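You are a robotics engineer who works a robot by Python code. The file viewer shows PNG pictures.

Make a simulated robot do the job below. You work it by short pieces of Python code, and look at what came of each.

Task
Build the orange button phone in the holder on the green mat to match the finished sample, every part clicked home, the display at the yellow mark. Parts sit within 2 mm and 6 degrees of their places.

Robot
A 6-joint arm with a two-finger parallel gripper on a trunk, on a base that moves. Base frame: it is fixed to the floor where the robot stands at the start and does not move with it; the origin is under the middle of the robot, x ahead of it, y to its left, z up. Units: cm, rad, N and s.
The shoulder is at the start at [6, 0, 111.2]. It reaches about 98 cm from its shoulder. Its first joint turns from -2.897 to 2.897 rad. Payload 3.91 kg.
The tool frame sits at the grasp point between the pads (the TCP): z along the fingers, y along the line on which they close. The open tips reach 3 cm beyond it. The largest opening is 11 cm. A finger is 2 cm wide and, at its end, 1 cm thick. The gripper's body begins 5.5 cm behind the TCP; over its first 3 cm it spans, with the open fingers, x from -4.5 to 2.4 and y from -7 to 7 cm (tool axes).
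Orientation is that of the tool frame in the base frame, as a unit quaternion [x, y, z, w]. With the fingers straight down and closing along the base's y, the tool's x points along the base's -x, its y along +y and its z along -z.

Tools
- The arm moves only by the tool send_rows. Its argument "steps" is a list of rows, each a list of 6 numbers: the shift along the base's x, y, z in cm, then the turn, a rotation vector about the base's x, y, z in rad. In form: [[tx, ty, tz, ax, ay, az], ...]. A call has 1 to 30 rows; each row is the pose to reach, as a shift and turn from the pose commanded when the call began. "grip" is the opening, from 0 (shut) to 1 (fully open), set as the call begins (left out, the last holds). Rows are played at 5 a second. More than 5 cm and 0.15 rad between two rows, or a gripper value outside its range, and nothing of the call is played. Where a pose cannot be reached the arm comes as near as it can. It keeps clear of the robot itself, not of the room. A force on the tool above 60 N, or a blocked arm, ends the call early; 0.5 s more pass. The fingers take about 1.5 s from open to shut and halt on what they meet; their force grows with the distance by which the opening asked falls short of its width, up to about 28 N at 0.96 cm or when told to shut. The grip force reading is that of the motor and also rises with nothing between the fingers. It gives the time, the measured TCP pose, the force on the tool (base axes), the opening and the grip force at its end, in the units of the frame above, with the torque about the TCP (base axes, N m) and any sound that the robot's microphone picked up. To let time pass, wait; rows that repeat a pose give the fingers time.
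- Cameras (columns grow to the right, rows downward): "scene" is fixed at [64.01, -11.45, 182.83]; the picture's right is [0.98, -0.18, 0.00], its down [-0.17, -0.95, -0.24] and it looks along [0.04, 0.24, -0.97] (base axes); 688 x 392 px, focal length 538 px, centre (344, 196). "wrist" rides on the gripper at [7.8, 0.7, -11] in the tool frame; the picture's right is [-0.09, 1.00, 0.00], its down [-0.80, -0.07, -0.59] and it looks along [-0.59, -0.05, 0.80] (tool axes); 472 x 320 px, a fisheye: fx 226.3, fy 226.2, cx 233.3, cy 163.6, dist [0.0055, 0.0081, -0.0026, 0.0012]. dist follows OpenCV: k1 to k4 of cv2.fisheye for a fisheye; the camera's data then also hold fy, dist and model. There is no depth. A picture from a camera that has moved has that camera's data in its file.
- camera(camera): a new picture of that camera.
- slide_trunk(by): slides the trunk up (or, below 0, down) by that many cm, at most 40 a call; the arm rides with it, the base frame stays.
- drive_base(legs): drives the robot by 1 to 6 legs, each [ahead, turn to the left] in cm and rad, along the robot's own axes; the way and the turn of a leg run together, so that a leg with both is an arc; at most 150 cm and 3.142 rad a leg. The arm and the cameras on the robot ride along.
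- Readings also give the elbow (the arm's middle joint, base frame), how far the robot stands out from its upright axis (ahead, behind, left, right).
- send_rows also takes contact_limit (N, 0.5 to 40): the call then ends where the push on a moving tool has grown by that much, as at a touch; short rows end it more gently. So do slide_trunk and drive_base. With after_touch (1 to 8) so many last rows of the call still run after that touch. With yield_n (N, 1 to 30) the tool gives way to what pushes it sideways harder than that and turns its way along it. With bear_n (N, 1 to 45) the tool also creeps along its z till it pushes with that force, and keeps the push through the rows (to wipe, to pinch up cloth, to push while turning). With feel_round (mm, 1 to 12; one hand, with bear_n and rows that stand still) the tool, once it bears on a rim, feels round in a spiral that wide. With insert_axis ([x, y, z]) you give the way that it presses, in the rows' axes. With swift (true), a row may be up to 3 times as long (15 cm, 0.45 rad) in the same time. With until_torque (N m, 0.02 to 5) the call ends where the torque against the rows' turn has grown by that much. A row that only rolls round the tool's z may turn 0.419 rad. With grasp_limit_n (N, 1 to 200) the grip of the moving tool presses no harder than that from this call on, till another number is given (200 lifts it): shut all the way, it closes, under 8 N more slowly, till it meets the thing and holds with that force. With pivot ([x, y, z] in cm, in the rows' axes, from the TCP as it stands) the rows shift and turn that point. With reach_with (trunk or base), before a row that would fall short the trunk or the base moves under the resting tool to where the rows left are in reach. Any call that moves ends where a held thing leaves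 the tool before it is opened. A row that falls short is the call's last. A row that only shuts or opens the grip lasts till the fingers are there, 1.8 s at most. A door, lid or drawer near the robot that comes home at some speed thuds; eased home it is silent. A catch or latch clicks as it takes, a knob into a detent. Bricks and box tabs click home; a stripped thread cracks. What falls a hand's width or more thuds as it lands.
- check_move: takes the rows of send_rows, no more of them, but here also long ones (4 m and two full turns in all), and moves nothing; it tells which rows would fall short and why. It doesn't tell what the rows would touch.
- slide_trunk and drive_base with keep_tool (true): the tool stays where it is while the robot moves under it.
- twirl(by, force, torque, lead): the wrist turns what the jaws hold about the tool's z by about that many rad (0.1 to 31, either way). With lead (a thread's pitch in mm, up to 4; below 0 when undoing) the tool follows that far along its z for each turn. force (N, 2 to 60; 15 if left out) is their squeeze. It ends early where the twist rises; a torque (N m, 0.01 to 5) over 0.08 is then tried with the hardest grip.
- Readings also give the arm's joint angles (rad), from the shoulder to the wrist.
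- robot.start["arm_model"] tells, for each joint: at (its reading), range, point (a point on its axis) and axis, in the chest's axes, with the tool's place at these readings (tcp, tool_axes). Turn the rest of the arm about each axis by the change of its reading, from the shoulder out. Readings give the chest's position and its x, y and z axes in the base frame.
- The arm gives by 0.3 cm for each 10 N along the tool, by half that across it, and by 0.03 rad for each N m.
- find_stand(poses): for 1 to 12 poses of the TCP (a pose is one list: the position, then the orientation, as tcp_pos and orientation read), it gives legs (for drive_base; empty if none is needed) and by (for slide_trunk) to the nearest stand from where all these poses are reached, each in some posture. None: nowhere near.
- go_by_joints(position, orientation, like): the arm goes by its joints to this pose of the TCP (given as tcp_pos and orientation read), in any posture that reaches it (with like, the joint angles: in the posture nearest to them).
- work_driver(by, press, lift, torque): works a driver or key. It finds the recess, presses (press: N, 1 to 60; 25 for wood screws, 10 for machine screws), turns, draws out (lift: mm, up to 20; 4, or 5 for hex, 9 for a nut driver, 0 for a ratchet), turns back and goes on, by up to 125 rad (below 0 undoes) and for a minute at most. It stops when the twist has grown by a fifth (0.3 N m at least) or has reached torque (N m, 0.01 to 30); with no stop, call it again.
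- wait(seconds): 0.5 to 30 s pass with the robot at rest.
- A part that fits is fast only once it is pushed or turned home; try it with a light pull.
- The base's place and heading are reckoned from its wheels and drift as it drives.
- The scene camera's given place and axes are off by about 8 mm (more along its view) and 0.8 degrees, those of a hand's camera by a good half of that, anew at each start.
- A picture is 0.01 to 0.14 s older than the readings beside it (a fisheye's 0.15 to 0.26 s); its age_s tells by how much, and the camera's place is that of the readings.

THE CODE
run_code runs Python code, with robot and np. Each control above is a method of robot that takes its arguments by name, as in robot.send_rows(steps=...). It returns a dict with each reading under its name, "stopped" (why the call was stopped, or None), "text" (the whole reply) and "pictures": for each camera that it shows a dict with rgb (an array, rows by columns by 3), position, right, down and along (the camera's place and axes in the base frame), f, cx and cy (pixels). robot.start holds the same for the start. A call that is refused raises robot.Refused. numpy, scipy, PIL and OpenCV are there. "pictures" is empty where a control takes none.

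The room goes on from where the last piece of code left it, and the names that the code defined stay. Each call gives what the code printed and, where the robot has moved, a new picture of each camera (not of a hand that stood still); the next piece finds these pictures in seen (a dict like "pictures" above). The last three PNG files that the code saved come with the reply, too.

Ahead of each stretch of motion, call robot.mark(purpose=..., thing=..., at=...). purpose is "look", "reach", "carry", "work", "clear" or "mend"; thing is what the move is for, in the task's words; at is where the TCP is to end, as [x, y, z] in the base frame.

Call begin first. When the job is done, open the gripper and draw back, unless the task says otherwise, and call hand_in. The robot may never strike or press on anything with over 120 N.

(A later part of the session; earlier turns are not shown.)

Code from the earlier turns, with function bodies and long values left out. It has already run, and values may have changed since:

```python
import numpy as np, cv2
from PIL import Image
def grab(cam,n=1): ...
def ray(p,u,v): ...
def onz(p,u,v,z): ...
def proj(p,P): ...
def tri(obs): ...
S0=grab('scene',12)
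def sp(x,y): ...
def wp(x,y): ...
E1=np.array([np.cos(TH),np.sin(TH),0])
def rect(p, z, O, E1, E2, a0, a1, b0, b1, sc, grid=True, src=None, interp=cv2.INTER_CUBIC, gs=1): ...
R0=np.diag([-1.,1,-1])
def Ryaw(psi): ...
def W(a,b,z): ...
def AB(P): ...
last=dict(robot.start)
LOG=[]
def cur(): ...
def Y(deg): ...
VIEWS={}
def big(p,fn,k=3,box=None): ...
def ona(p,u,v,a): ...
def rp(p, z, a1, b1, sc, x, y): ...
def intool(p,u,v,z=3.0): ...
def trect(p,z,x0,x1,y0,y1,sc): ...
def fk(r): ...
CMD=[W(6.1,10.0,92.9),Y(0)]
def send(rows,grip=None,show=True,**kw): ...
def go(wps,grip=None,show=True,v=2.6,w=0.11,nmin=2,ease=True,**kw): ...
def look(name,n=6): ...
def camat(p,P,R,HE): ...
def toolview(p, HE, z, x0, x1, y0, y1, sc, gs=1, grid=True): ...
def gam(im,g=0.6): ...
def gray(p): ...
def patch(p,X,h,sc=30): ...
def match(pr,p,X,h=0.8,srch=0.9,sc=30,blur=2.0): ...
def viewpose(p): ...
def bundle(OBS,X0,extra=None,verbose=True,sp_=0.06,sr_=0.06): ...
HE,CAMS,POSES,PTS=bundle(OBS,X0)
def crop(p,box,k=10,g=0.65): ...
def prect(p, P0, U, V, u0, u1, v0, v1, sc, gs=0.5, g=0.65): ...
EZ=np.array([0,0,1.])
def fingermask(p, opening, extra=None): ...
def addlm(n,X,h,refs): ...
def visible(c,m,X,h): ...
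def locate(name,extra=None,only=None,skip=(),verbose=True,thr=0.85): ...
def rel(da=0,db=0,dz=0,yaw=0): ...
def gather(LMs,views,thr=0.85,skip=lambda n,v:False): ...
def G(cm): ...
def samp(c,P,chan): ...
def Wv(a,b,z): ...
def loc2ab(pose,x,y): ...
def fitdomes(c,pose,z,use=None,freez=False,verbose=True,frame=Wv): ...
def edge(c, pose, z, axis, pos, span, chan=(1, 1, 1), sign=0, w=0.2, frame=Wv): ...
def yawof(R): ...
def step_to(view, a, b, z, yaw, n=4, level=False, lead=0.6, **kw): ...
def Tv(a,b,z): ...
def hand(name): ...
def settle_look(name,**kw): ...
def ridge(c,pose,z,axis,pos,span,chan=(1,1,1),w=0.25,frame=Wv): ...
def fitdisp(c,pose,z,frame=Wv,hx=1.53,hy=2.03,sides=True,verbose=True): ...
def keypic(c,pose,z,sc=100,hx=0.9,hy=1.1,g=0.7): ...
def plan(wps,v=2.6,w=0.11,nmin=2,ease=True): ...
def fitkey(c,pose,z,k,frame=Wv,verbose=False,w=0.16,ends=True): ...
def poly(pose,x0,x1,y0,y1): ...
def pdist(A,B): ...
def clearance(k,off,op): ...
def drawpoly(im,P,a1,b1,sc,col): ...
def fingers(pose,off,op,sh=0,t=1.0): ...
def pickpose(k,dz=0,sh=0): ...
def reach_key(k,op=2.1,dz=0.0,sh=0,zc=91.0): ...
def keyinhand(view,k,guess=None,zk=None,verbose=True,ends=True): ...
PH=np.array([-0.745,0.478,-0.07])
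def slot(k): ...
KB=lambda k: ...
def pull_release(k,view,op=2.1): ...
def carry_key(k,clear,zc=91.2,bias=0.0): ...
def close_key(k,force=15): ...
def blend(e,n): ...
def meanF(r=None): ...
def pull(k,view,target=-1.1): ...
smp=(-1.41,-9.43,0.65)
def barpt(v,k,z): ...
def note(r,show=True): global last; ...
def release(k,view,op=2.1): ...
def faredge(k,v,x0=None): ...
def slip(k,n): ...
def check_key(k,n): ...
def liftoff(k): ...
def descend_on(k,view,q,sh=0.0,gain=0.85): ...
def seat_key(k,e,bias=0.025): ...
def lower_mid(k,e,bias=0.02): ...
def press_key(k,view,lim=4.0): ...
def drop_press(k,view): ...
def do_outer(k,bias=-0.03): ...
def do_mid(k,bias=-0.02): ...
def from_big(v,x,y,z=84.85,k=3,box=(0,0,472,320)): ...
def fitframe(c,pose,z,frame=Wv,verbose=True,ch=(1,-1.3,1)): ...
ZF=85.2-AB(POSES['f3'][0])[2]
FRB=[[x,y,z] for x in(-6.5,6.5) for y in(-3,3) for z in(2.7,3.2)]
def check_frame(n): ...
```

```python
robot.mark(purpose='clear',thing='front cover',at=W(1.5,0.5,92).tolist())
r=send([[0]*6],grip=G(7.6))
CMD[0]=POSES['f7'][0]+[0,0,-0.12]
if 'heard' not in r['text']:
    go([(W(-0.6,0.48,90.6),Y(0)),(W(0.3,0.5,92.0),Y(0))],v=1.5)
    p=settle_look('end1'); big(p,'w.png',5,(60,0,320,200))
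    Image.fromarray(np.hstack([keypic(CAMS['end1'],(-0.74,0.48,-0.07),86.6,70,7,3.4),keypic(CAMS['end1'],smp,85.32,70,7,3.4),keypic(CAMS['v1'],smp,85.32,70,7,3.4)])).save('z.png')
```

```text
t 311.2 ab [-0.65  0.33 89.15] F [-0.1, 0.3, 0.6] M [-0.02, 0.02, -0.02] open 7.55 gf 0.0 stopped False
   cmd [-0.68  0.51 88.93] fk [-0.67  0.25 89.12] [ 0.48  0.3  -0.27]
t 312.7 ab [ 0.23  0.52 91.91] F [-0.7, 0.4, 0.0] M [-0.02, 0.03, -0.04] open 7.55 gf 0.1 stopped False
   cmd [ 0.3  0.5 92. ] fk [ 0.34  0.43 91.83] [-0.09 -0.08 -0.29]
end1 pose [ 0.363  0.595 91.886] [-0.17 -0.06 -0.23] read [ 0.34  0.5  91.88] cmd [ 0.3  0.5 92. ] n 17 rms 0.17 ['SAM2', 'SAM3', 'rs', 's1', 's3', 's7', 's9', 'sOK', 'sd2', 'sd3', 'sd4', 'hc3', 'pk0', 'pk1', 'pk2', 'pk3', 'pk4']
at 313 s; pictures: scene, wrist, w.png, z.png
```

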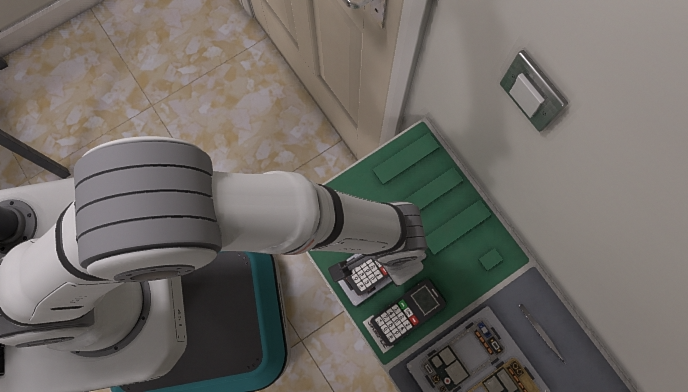

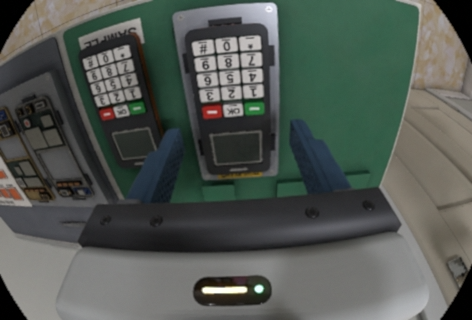

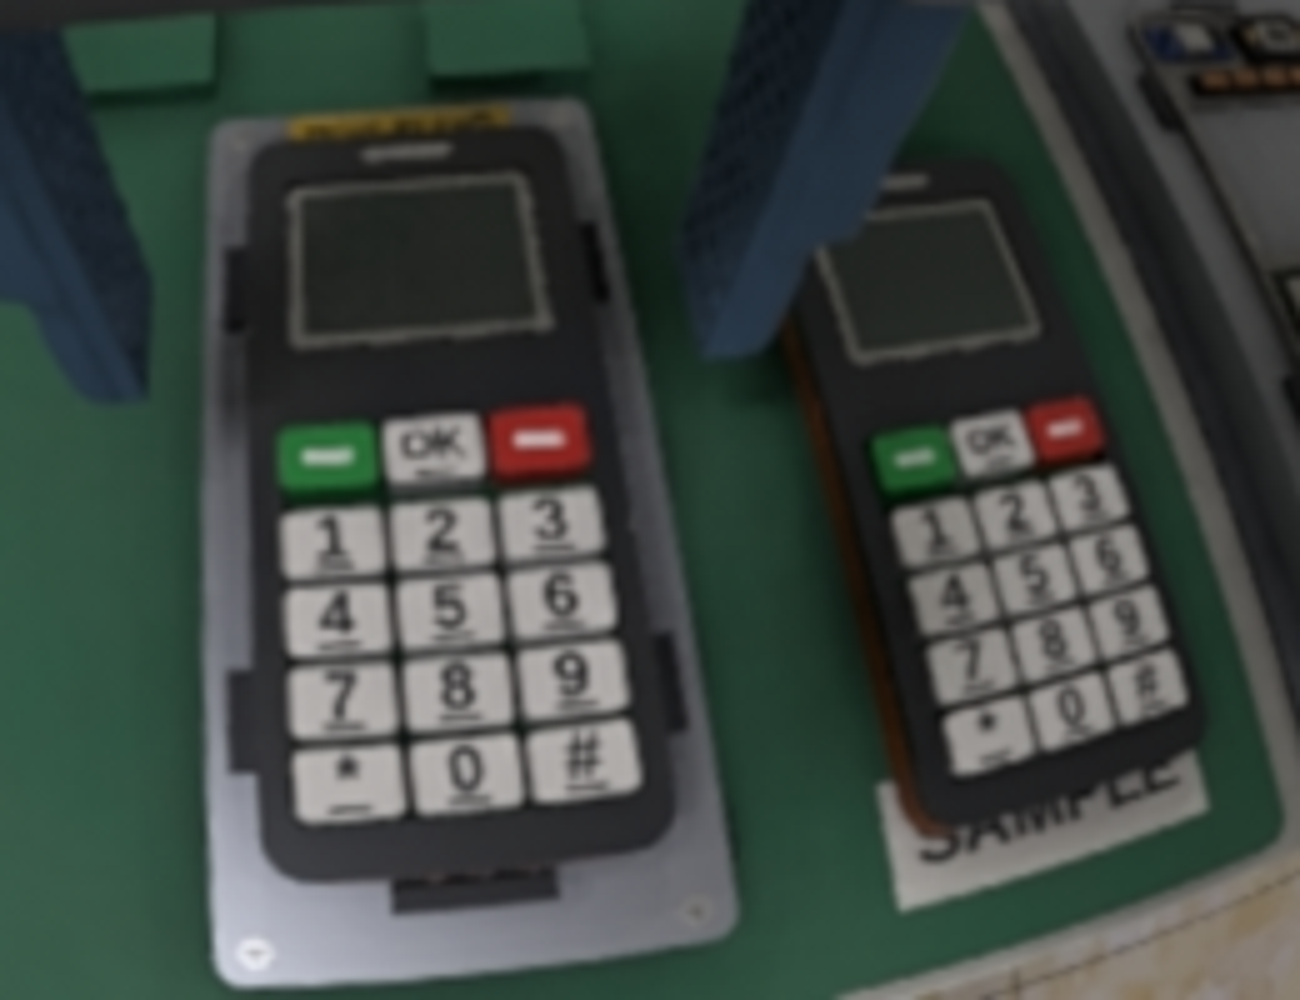

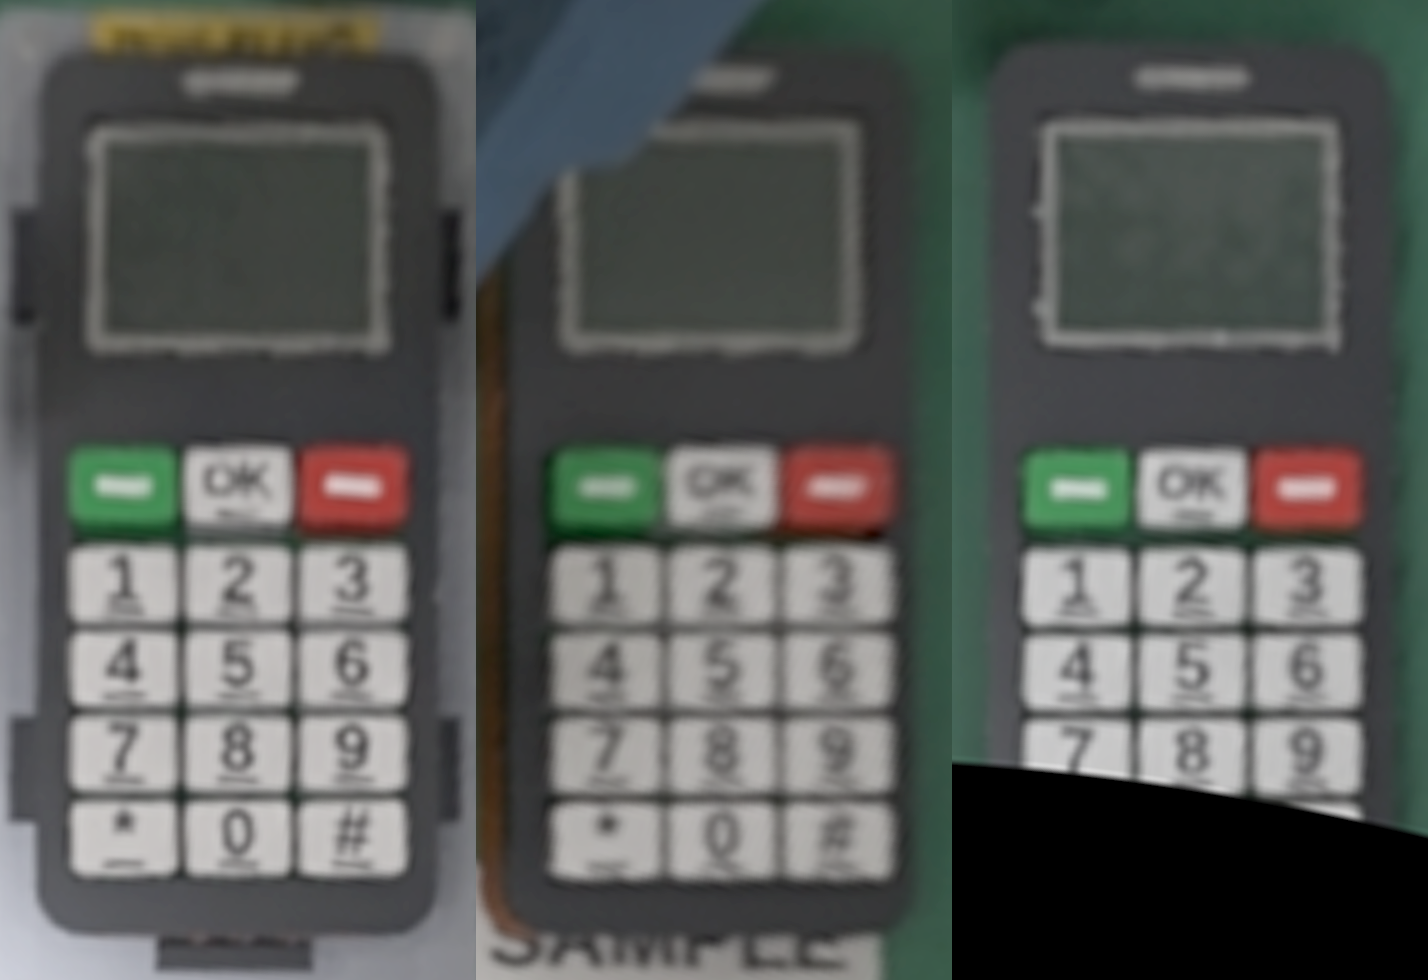

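```python
robot.mark(purpose='clear',thing='orange button phone',at=W(-1,13,99).tolist())
go([(W(0,5,95.5),Y(0)),(W(-1,13,99),Y(0))],grip=1.0)
p=settle_look('end2'); big(p,'w.png',6,(20,40,220,210))
SS=grab('scene',8); CAMS['S3']=dict(CAMS['S'],rgb=SS['rgb'],rgbf=SS['rgbf']); CAMS['S3'].pop('g',None)
Image.fromarray(np.hstack([S0['rgb'][40:392,270:620],SS['rgb'][40:392,270:620]])).resize((1400,704),Image.BICUBIC).save('z.png')
Image.fromarray(np.vstack([prect(CAMS['end2'],W(0,3.38,0),E1,EZ,-8,7,84.5,87.5,90,g=0.5),prect(CAMS['v2'],W(0,-6.53,0),E1,EZ,-8.67,6.33,83.22,86.22,90,g=0.5)])).save('z0.png')
print([(r['time_s'],l[7:]) for r in LOG for l in r['text'].split('\n') if 'heard' in l and r['time_s']>290])
print('sample now',fitdisp(CAMS['S3'],(2.29,-9.41,0.6),85.2,verbose=False),' phone display',fitdisp(CAMS['S3'],(2.96,0.48,0),86.47,verbose=False))
```

```text
t 315.2 ab [-1.2  12.96 98.81] F [-0.3, -0.3, -0.3] M [-0.02, -0.03, 0.05] open 10.93 gf 0.1 stopped False
   cmd [-1. 13. 99.] fk [-1.02 12.91 98.94] [-0.07 -0.17 -0.07]
end2 pose [-1.063 13.049 98.971] [-0.06 -0.06 -0.01] read [-1.07 12.91 98.96] cmd [-1. 13. 99.] n 20 rms 0.13 ['SAM2', 'SAM3', 'hc1', 'rs', 's1', 's3', 's7', 's9', 'sOK', 'sd1', 'sd2', 'sd3', 'sd4', 'spk', 'hc3', 'pk0', 'pk1', 'pk2', 'pk3', 'pk4']
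[(292.6, 'snap'), (309.5, 'snap')]
sample now [ 2.28595889 -9.41564304  0.62872424]  phone display [ 2.98155481  0.4757424  -0.23531801]
at 316 s; pictures: scene, wrist, w.png, z.png, z0.png
```

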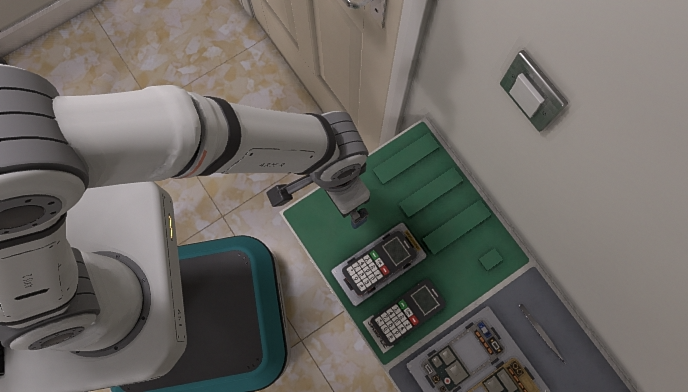

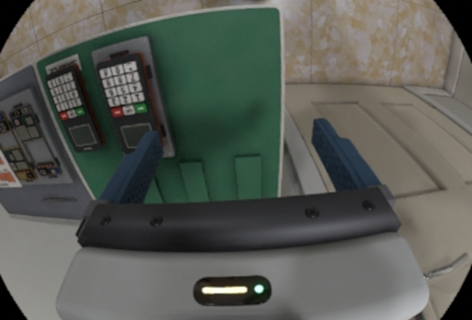

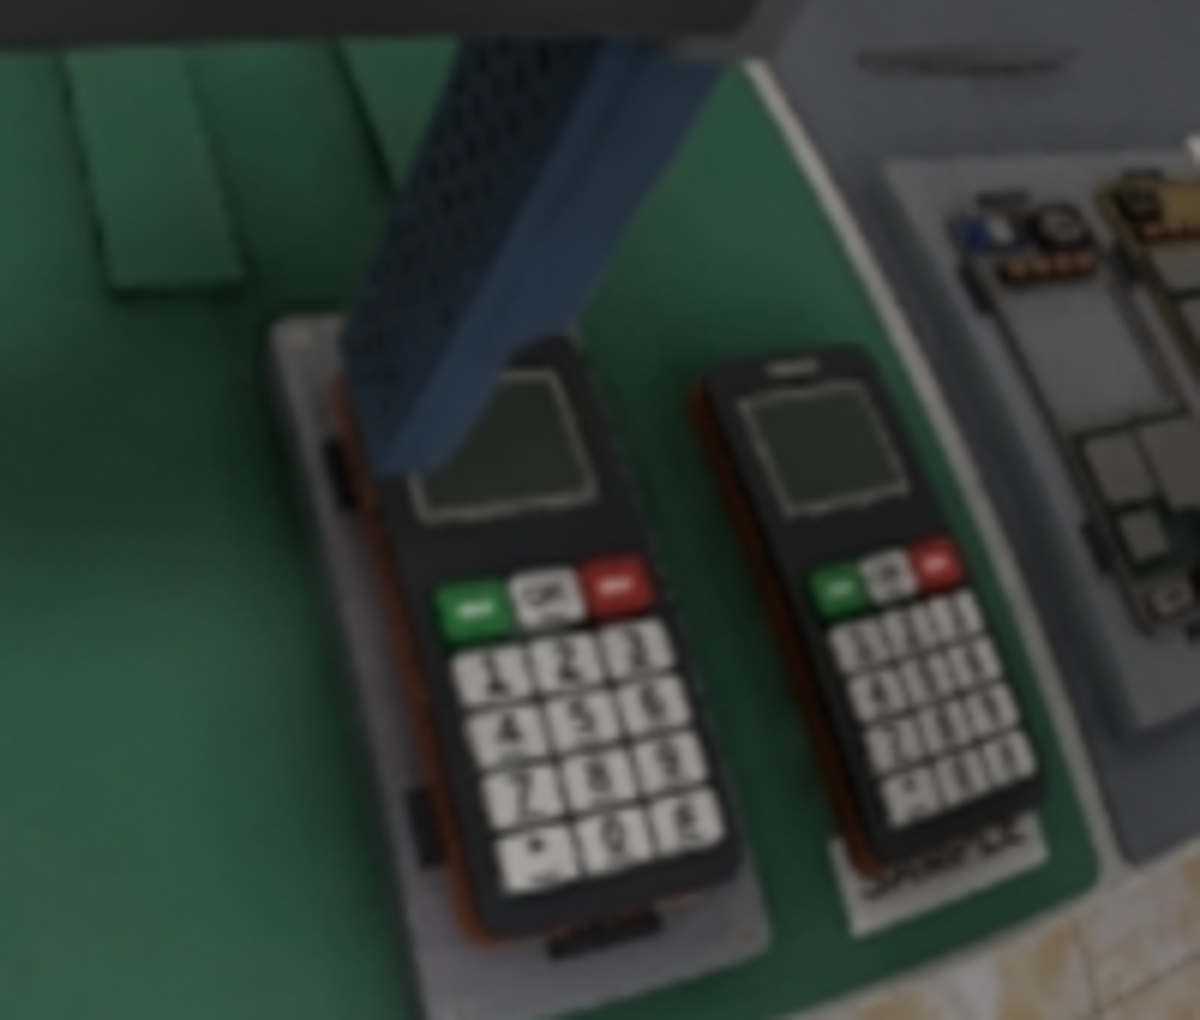

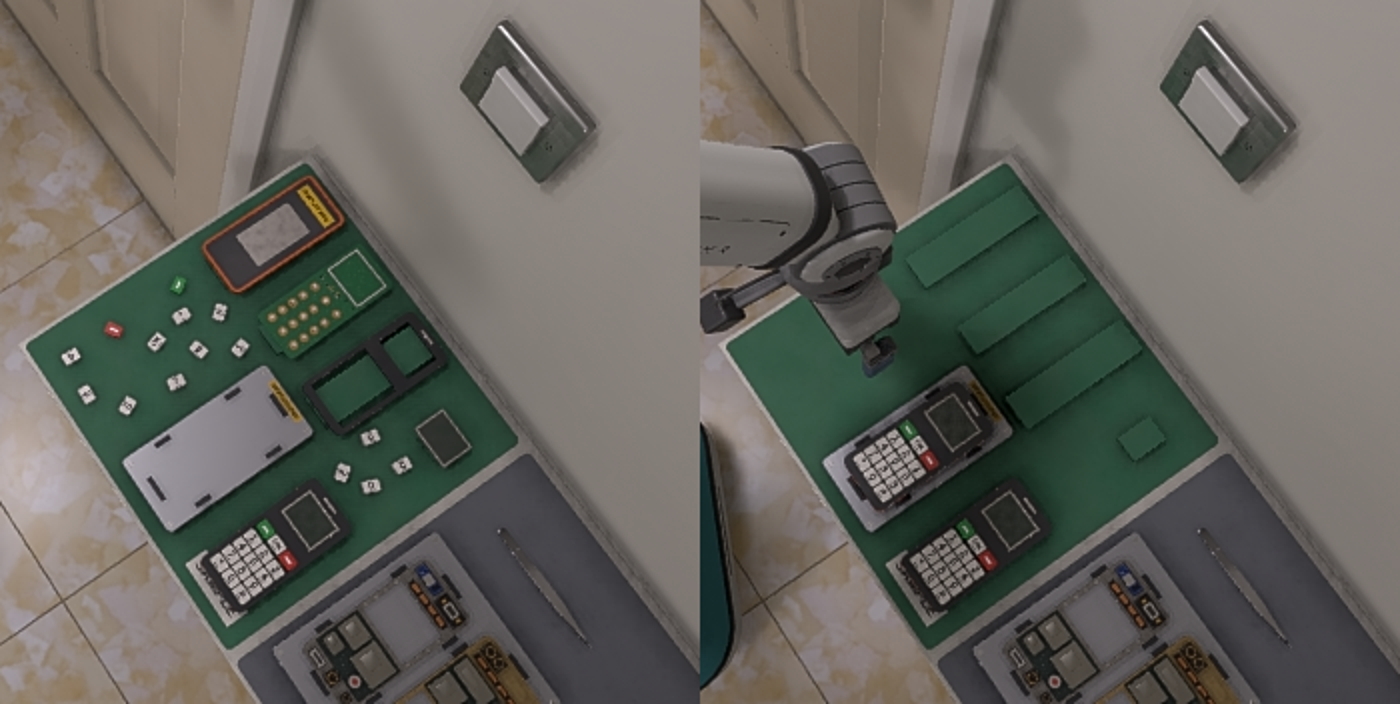

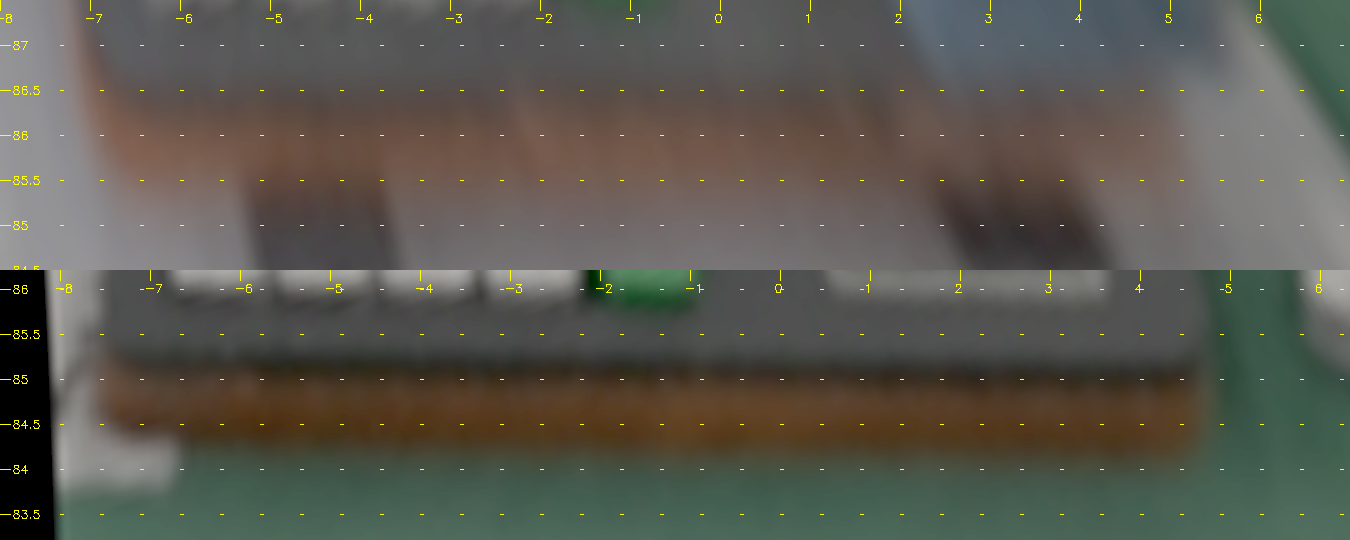

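Request:
hand_in()

```text
Handed in.
```

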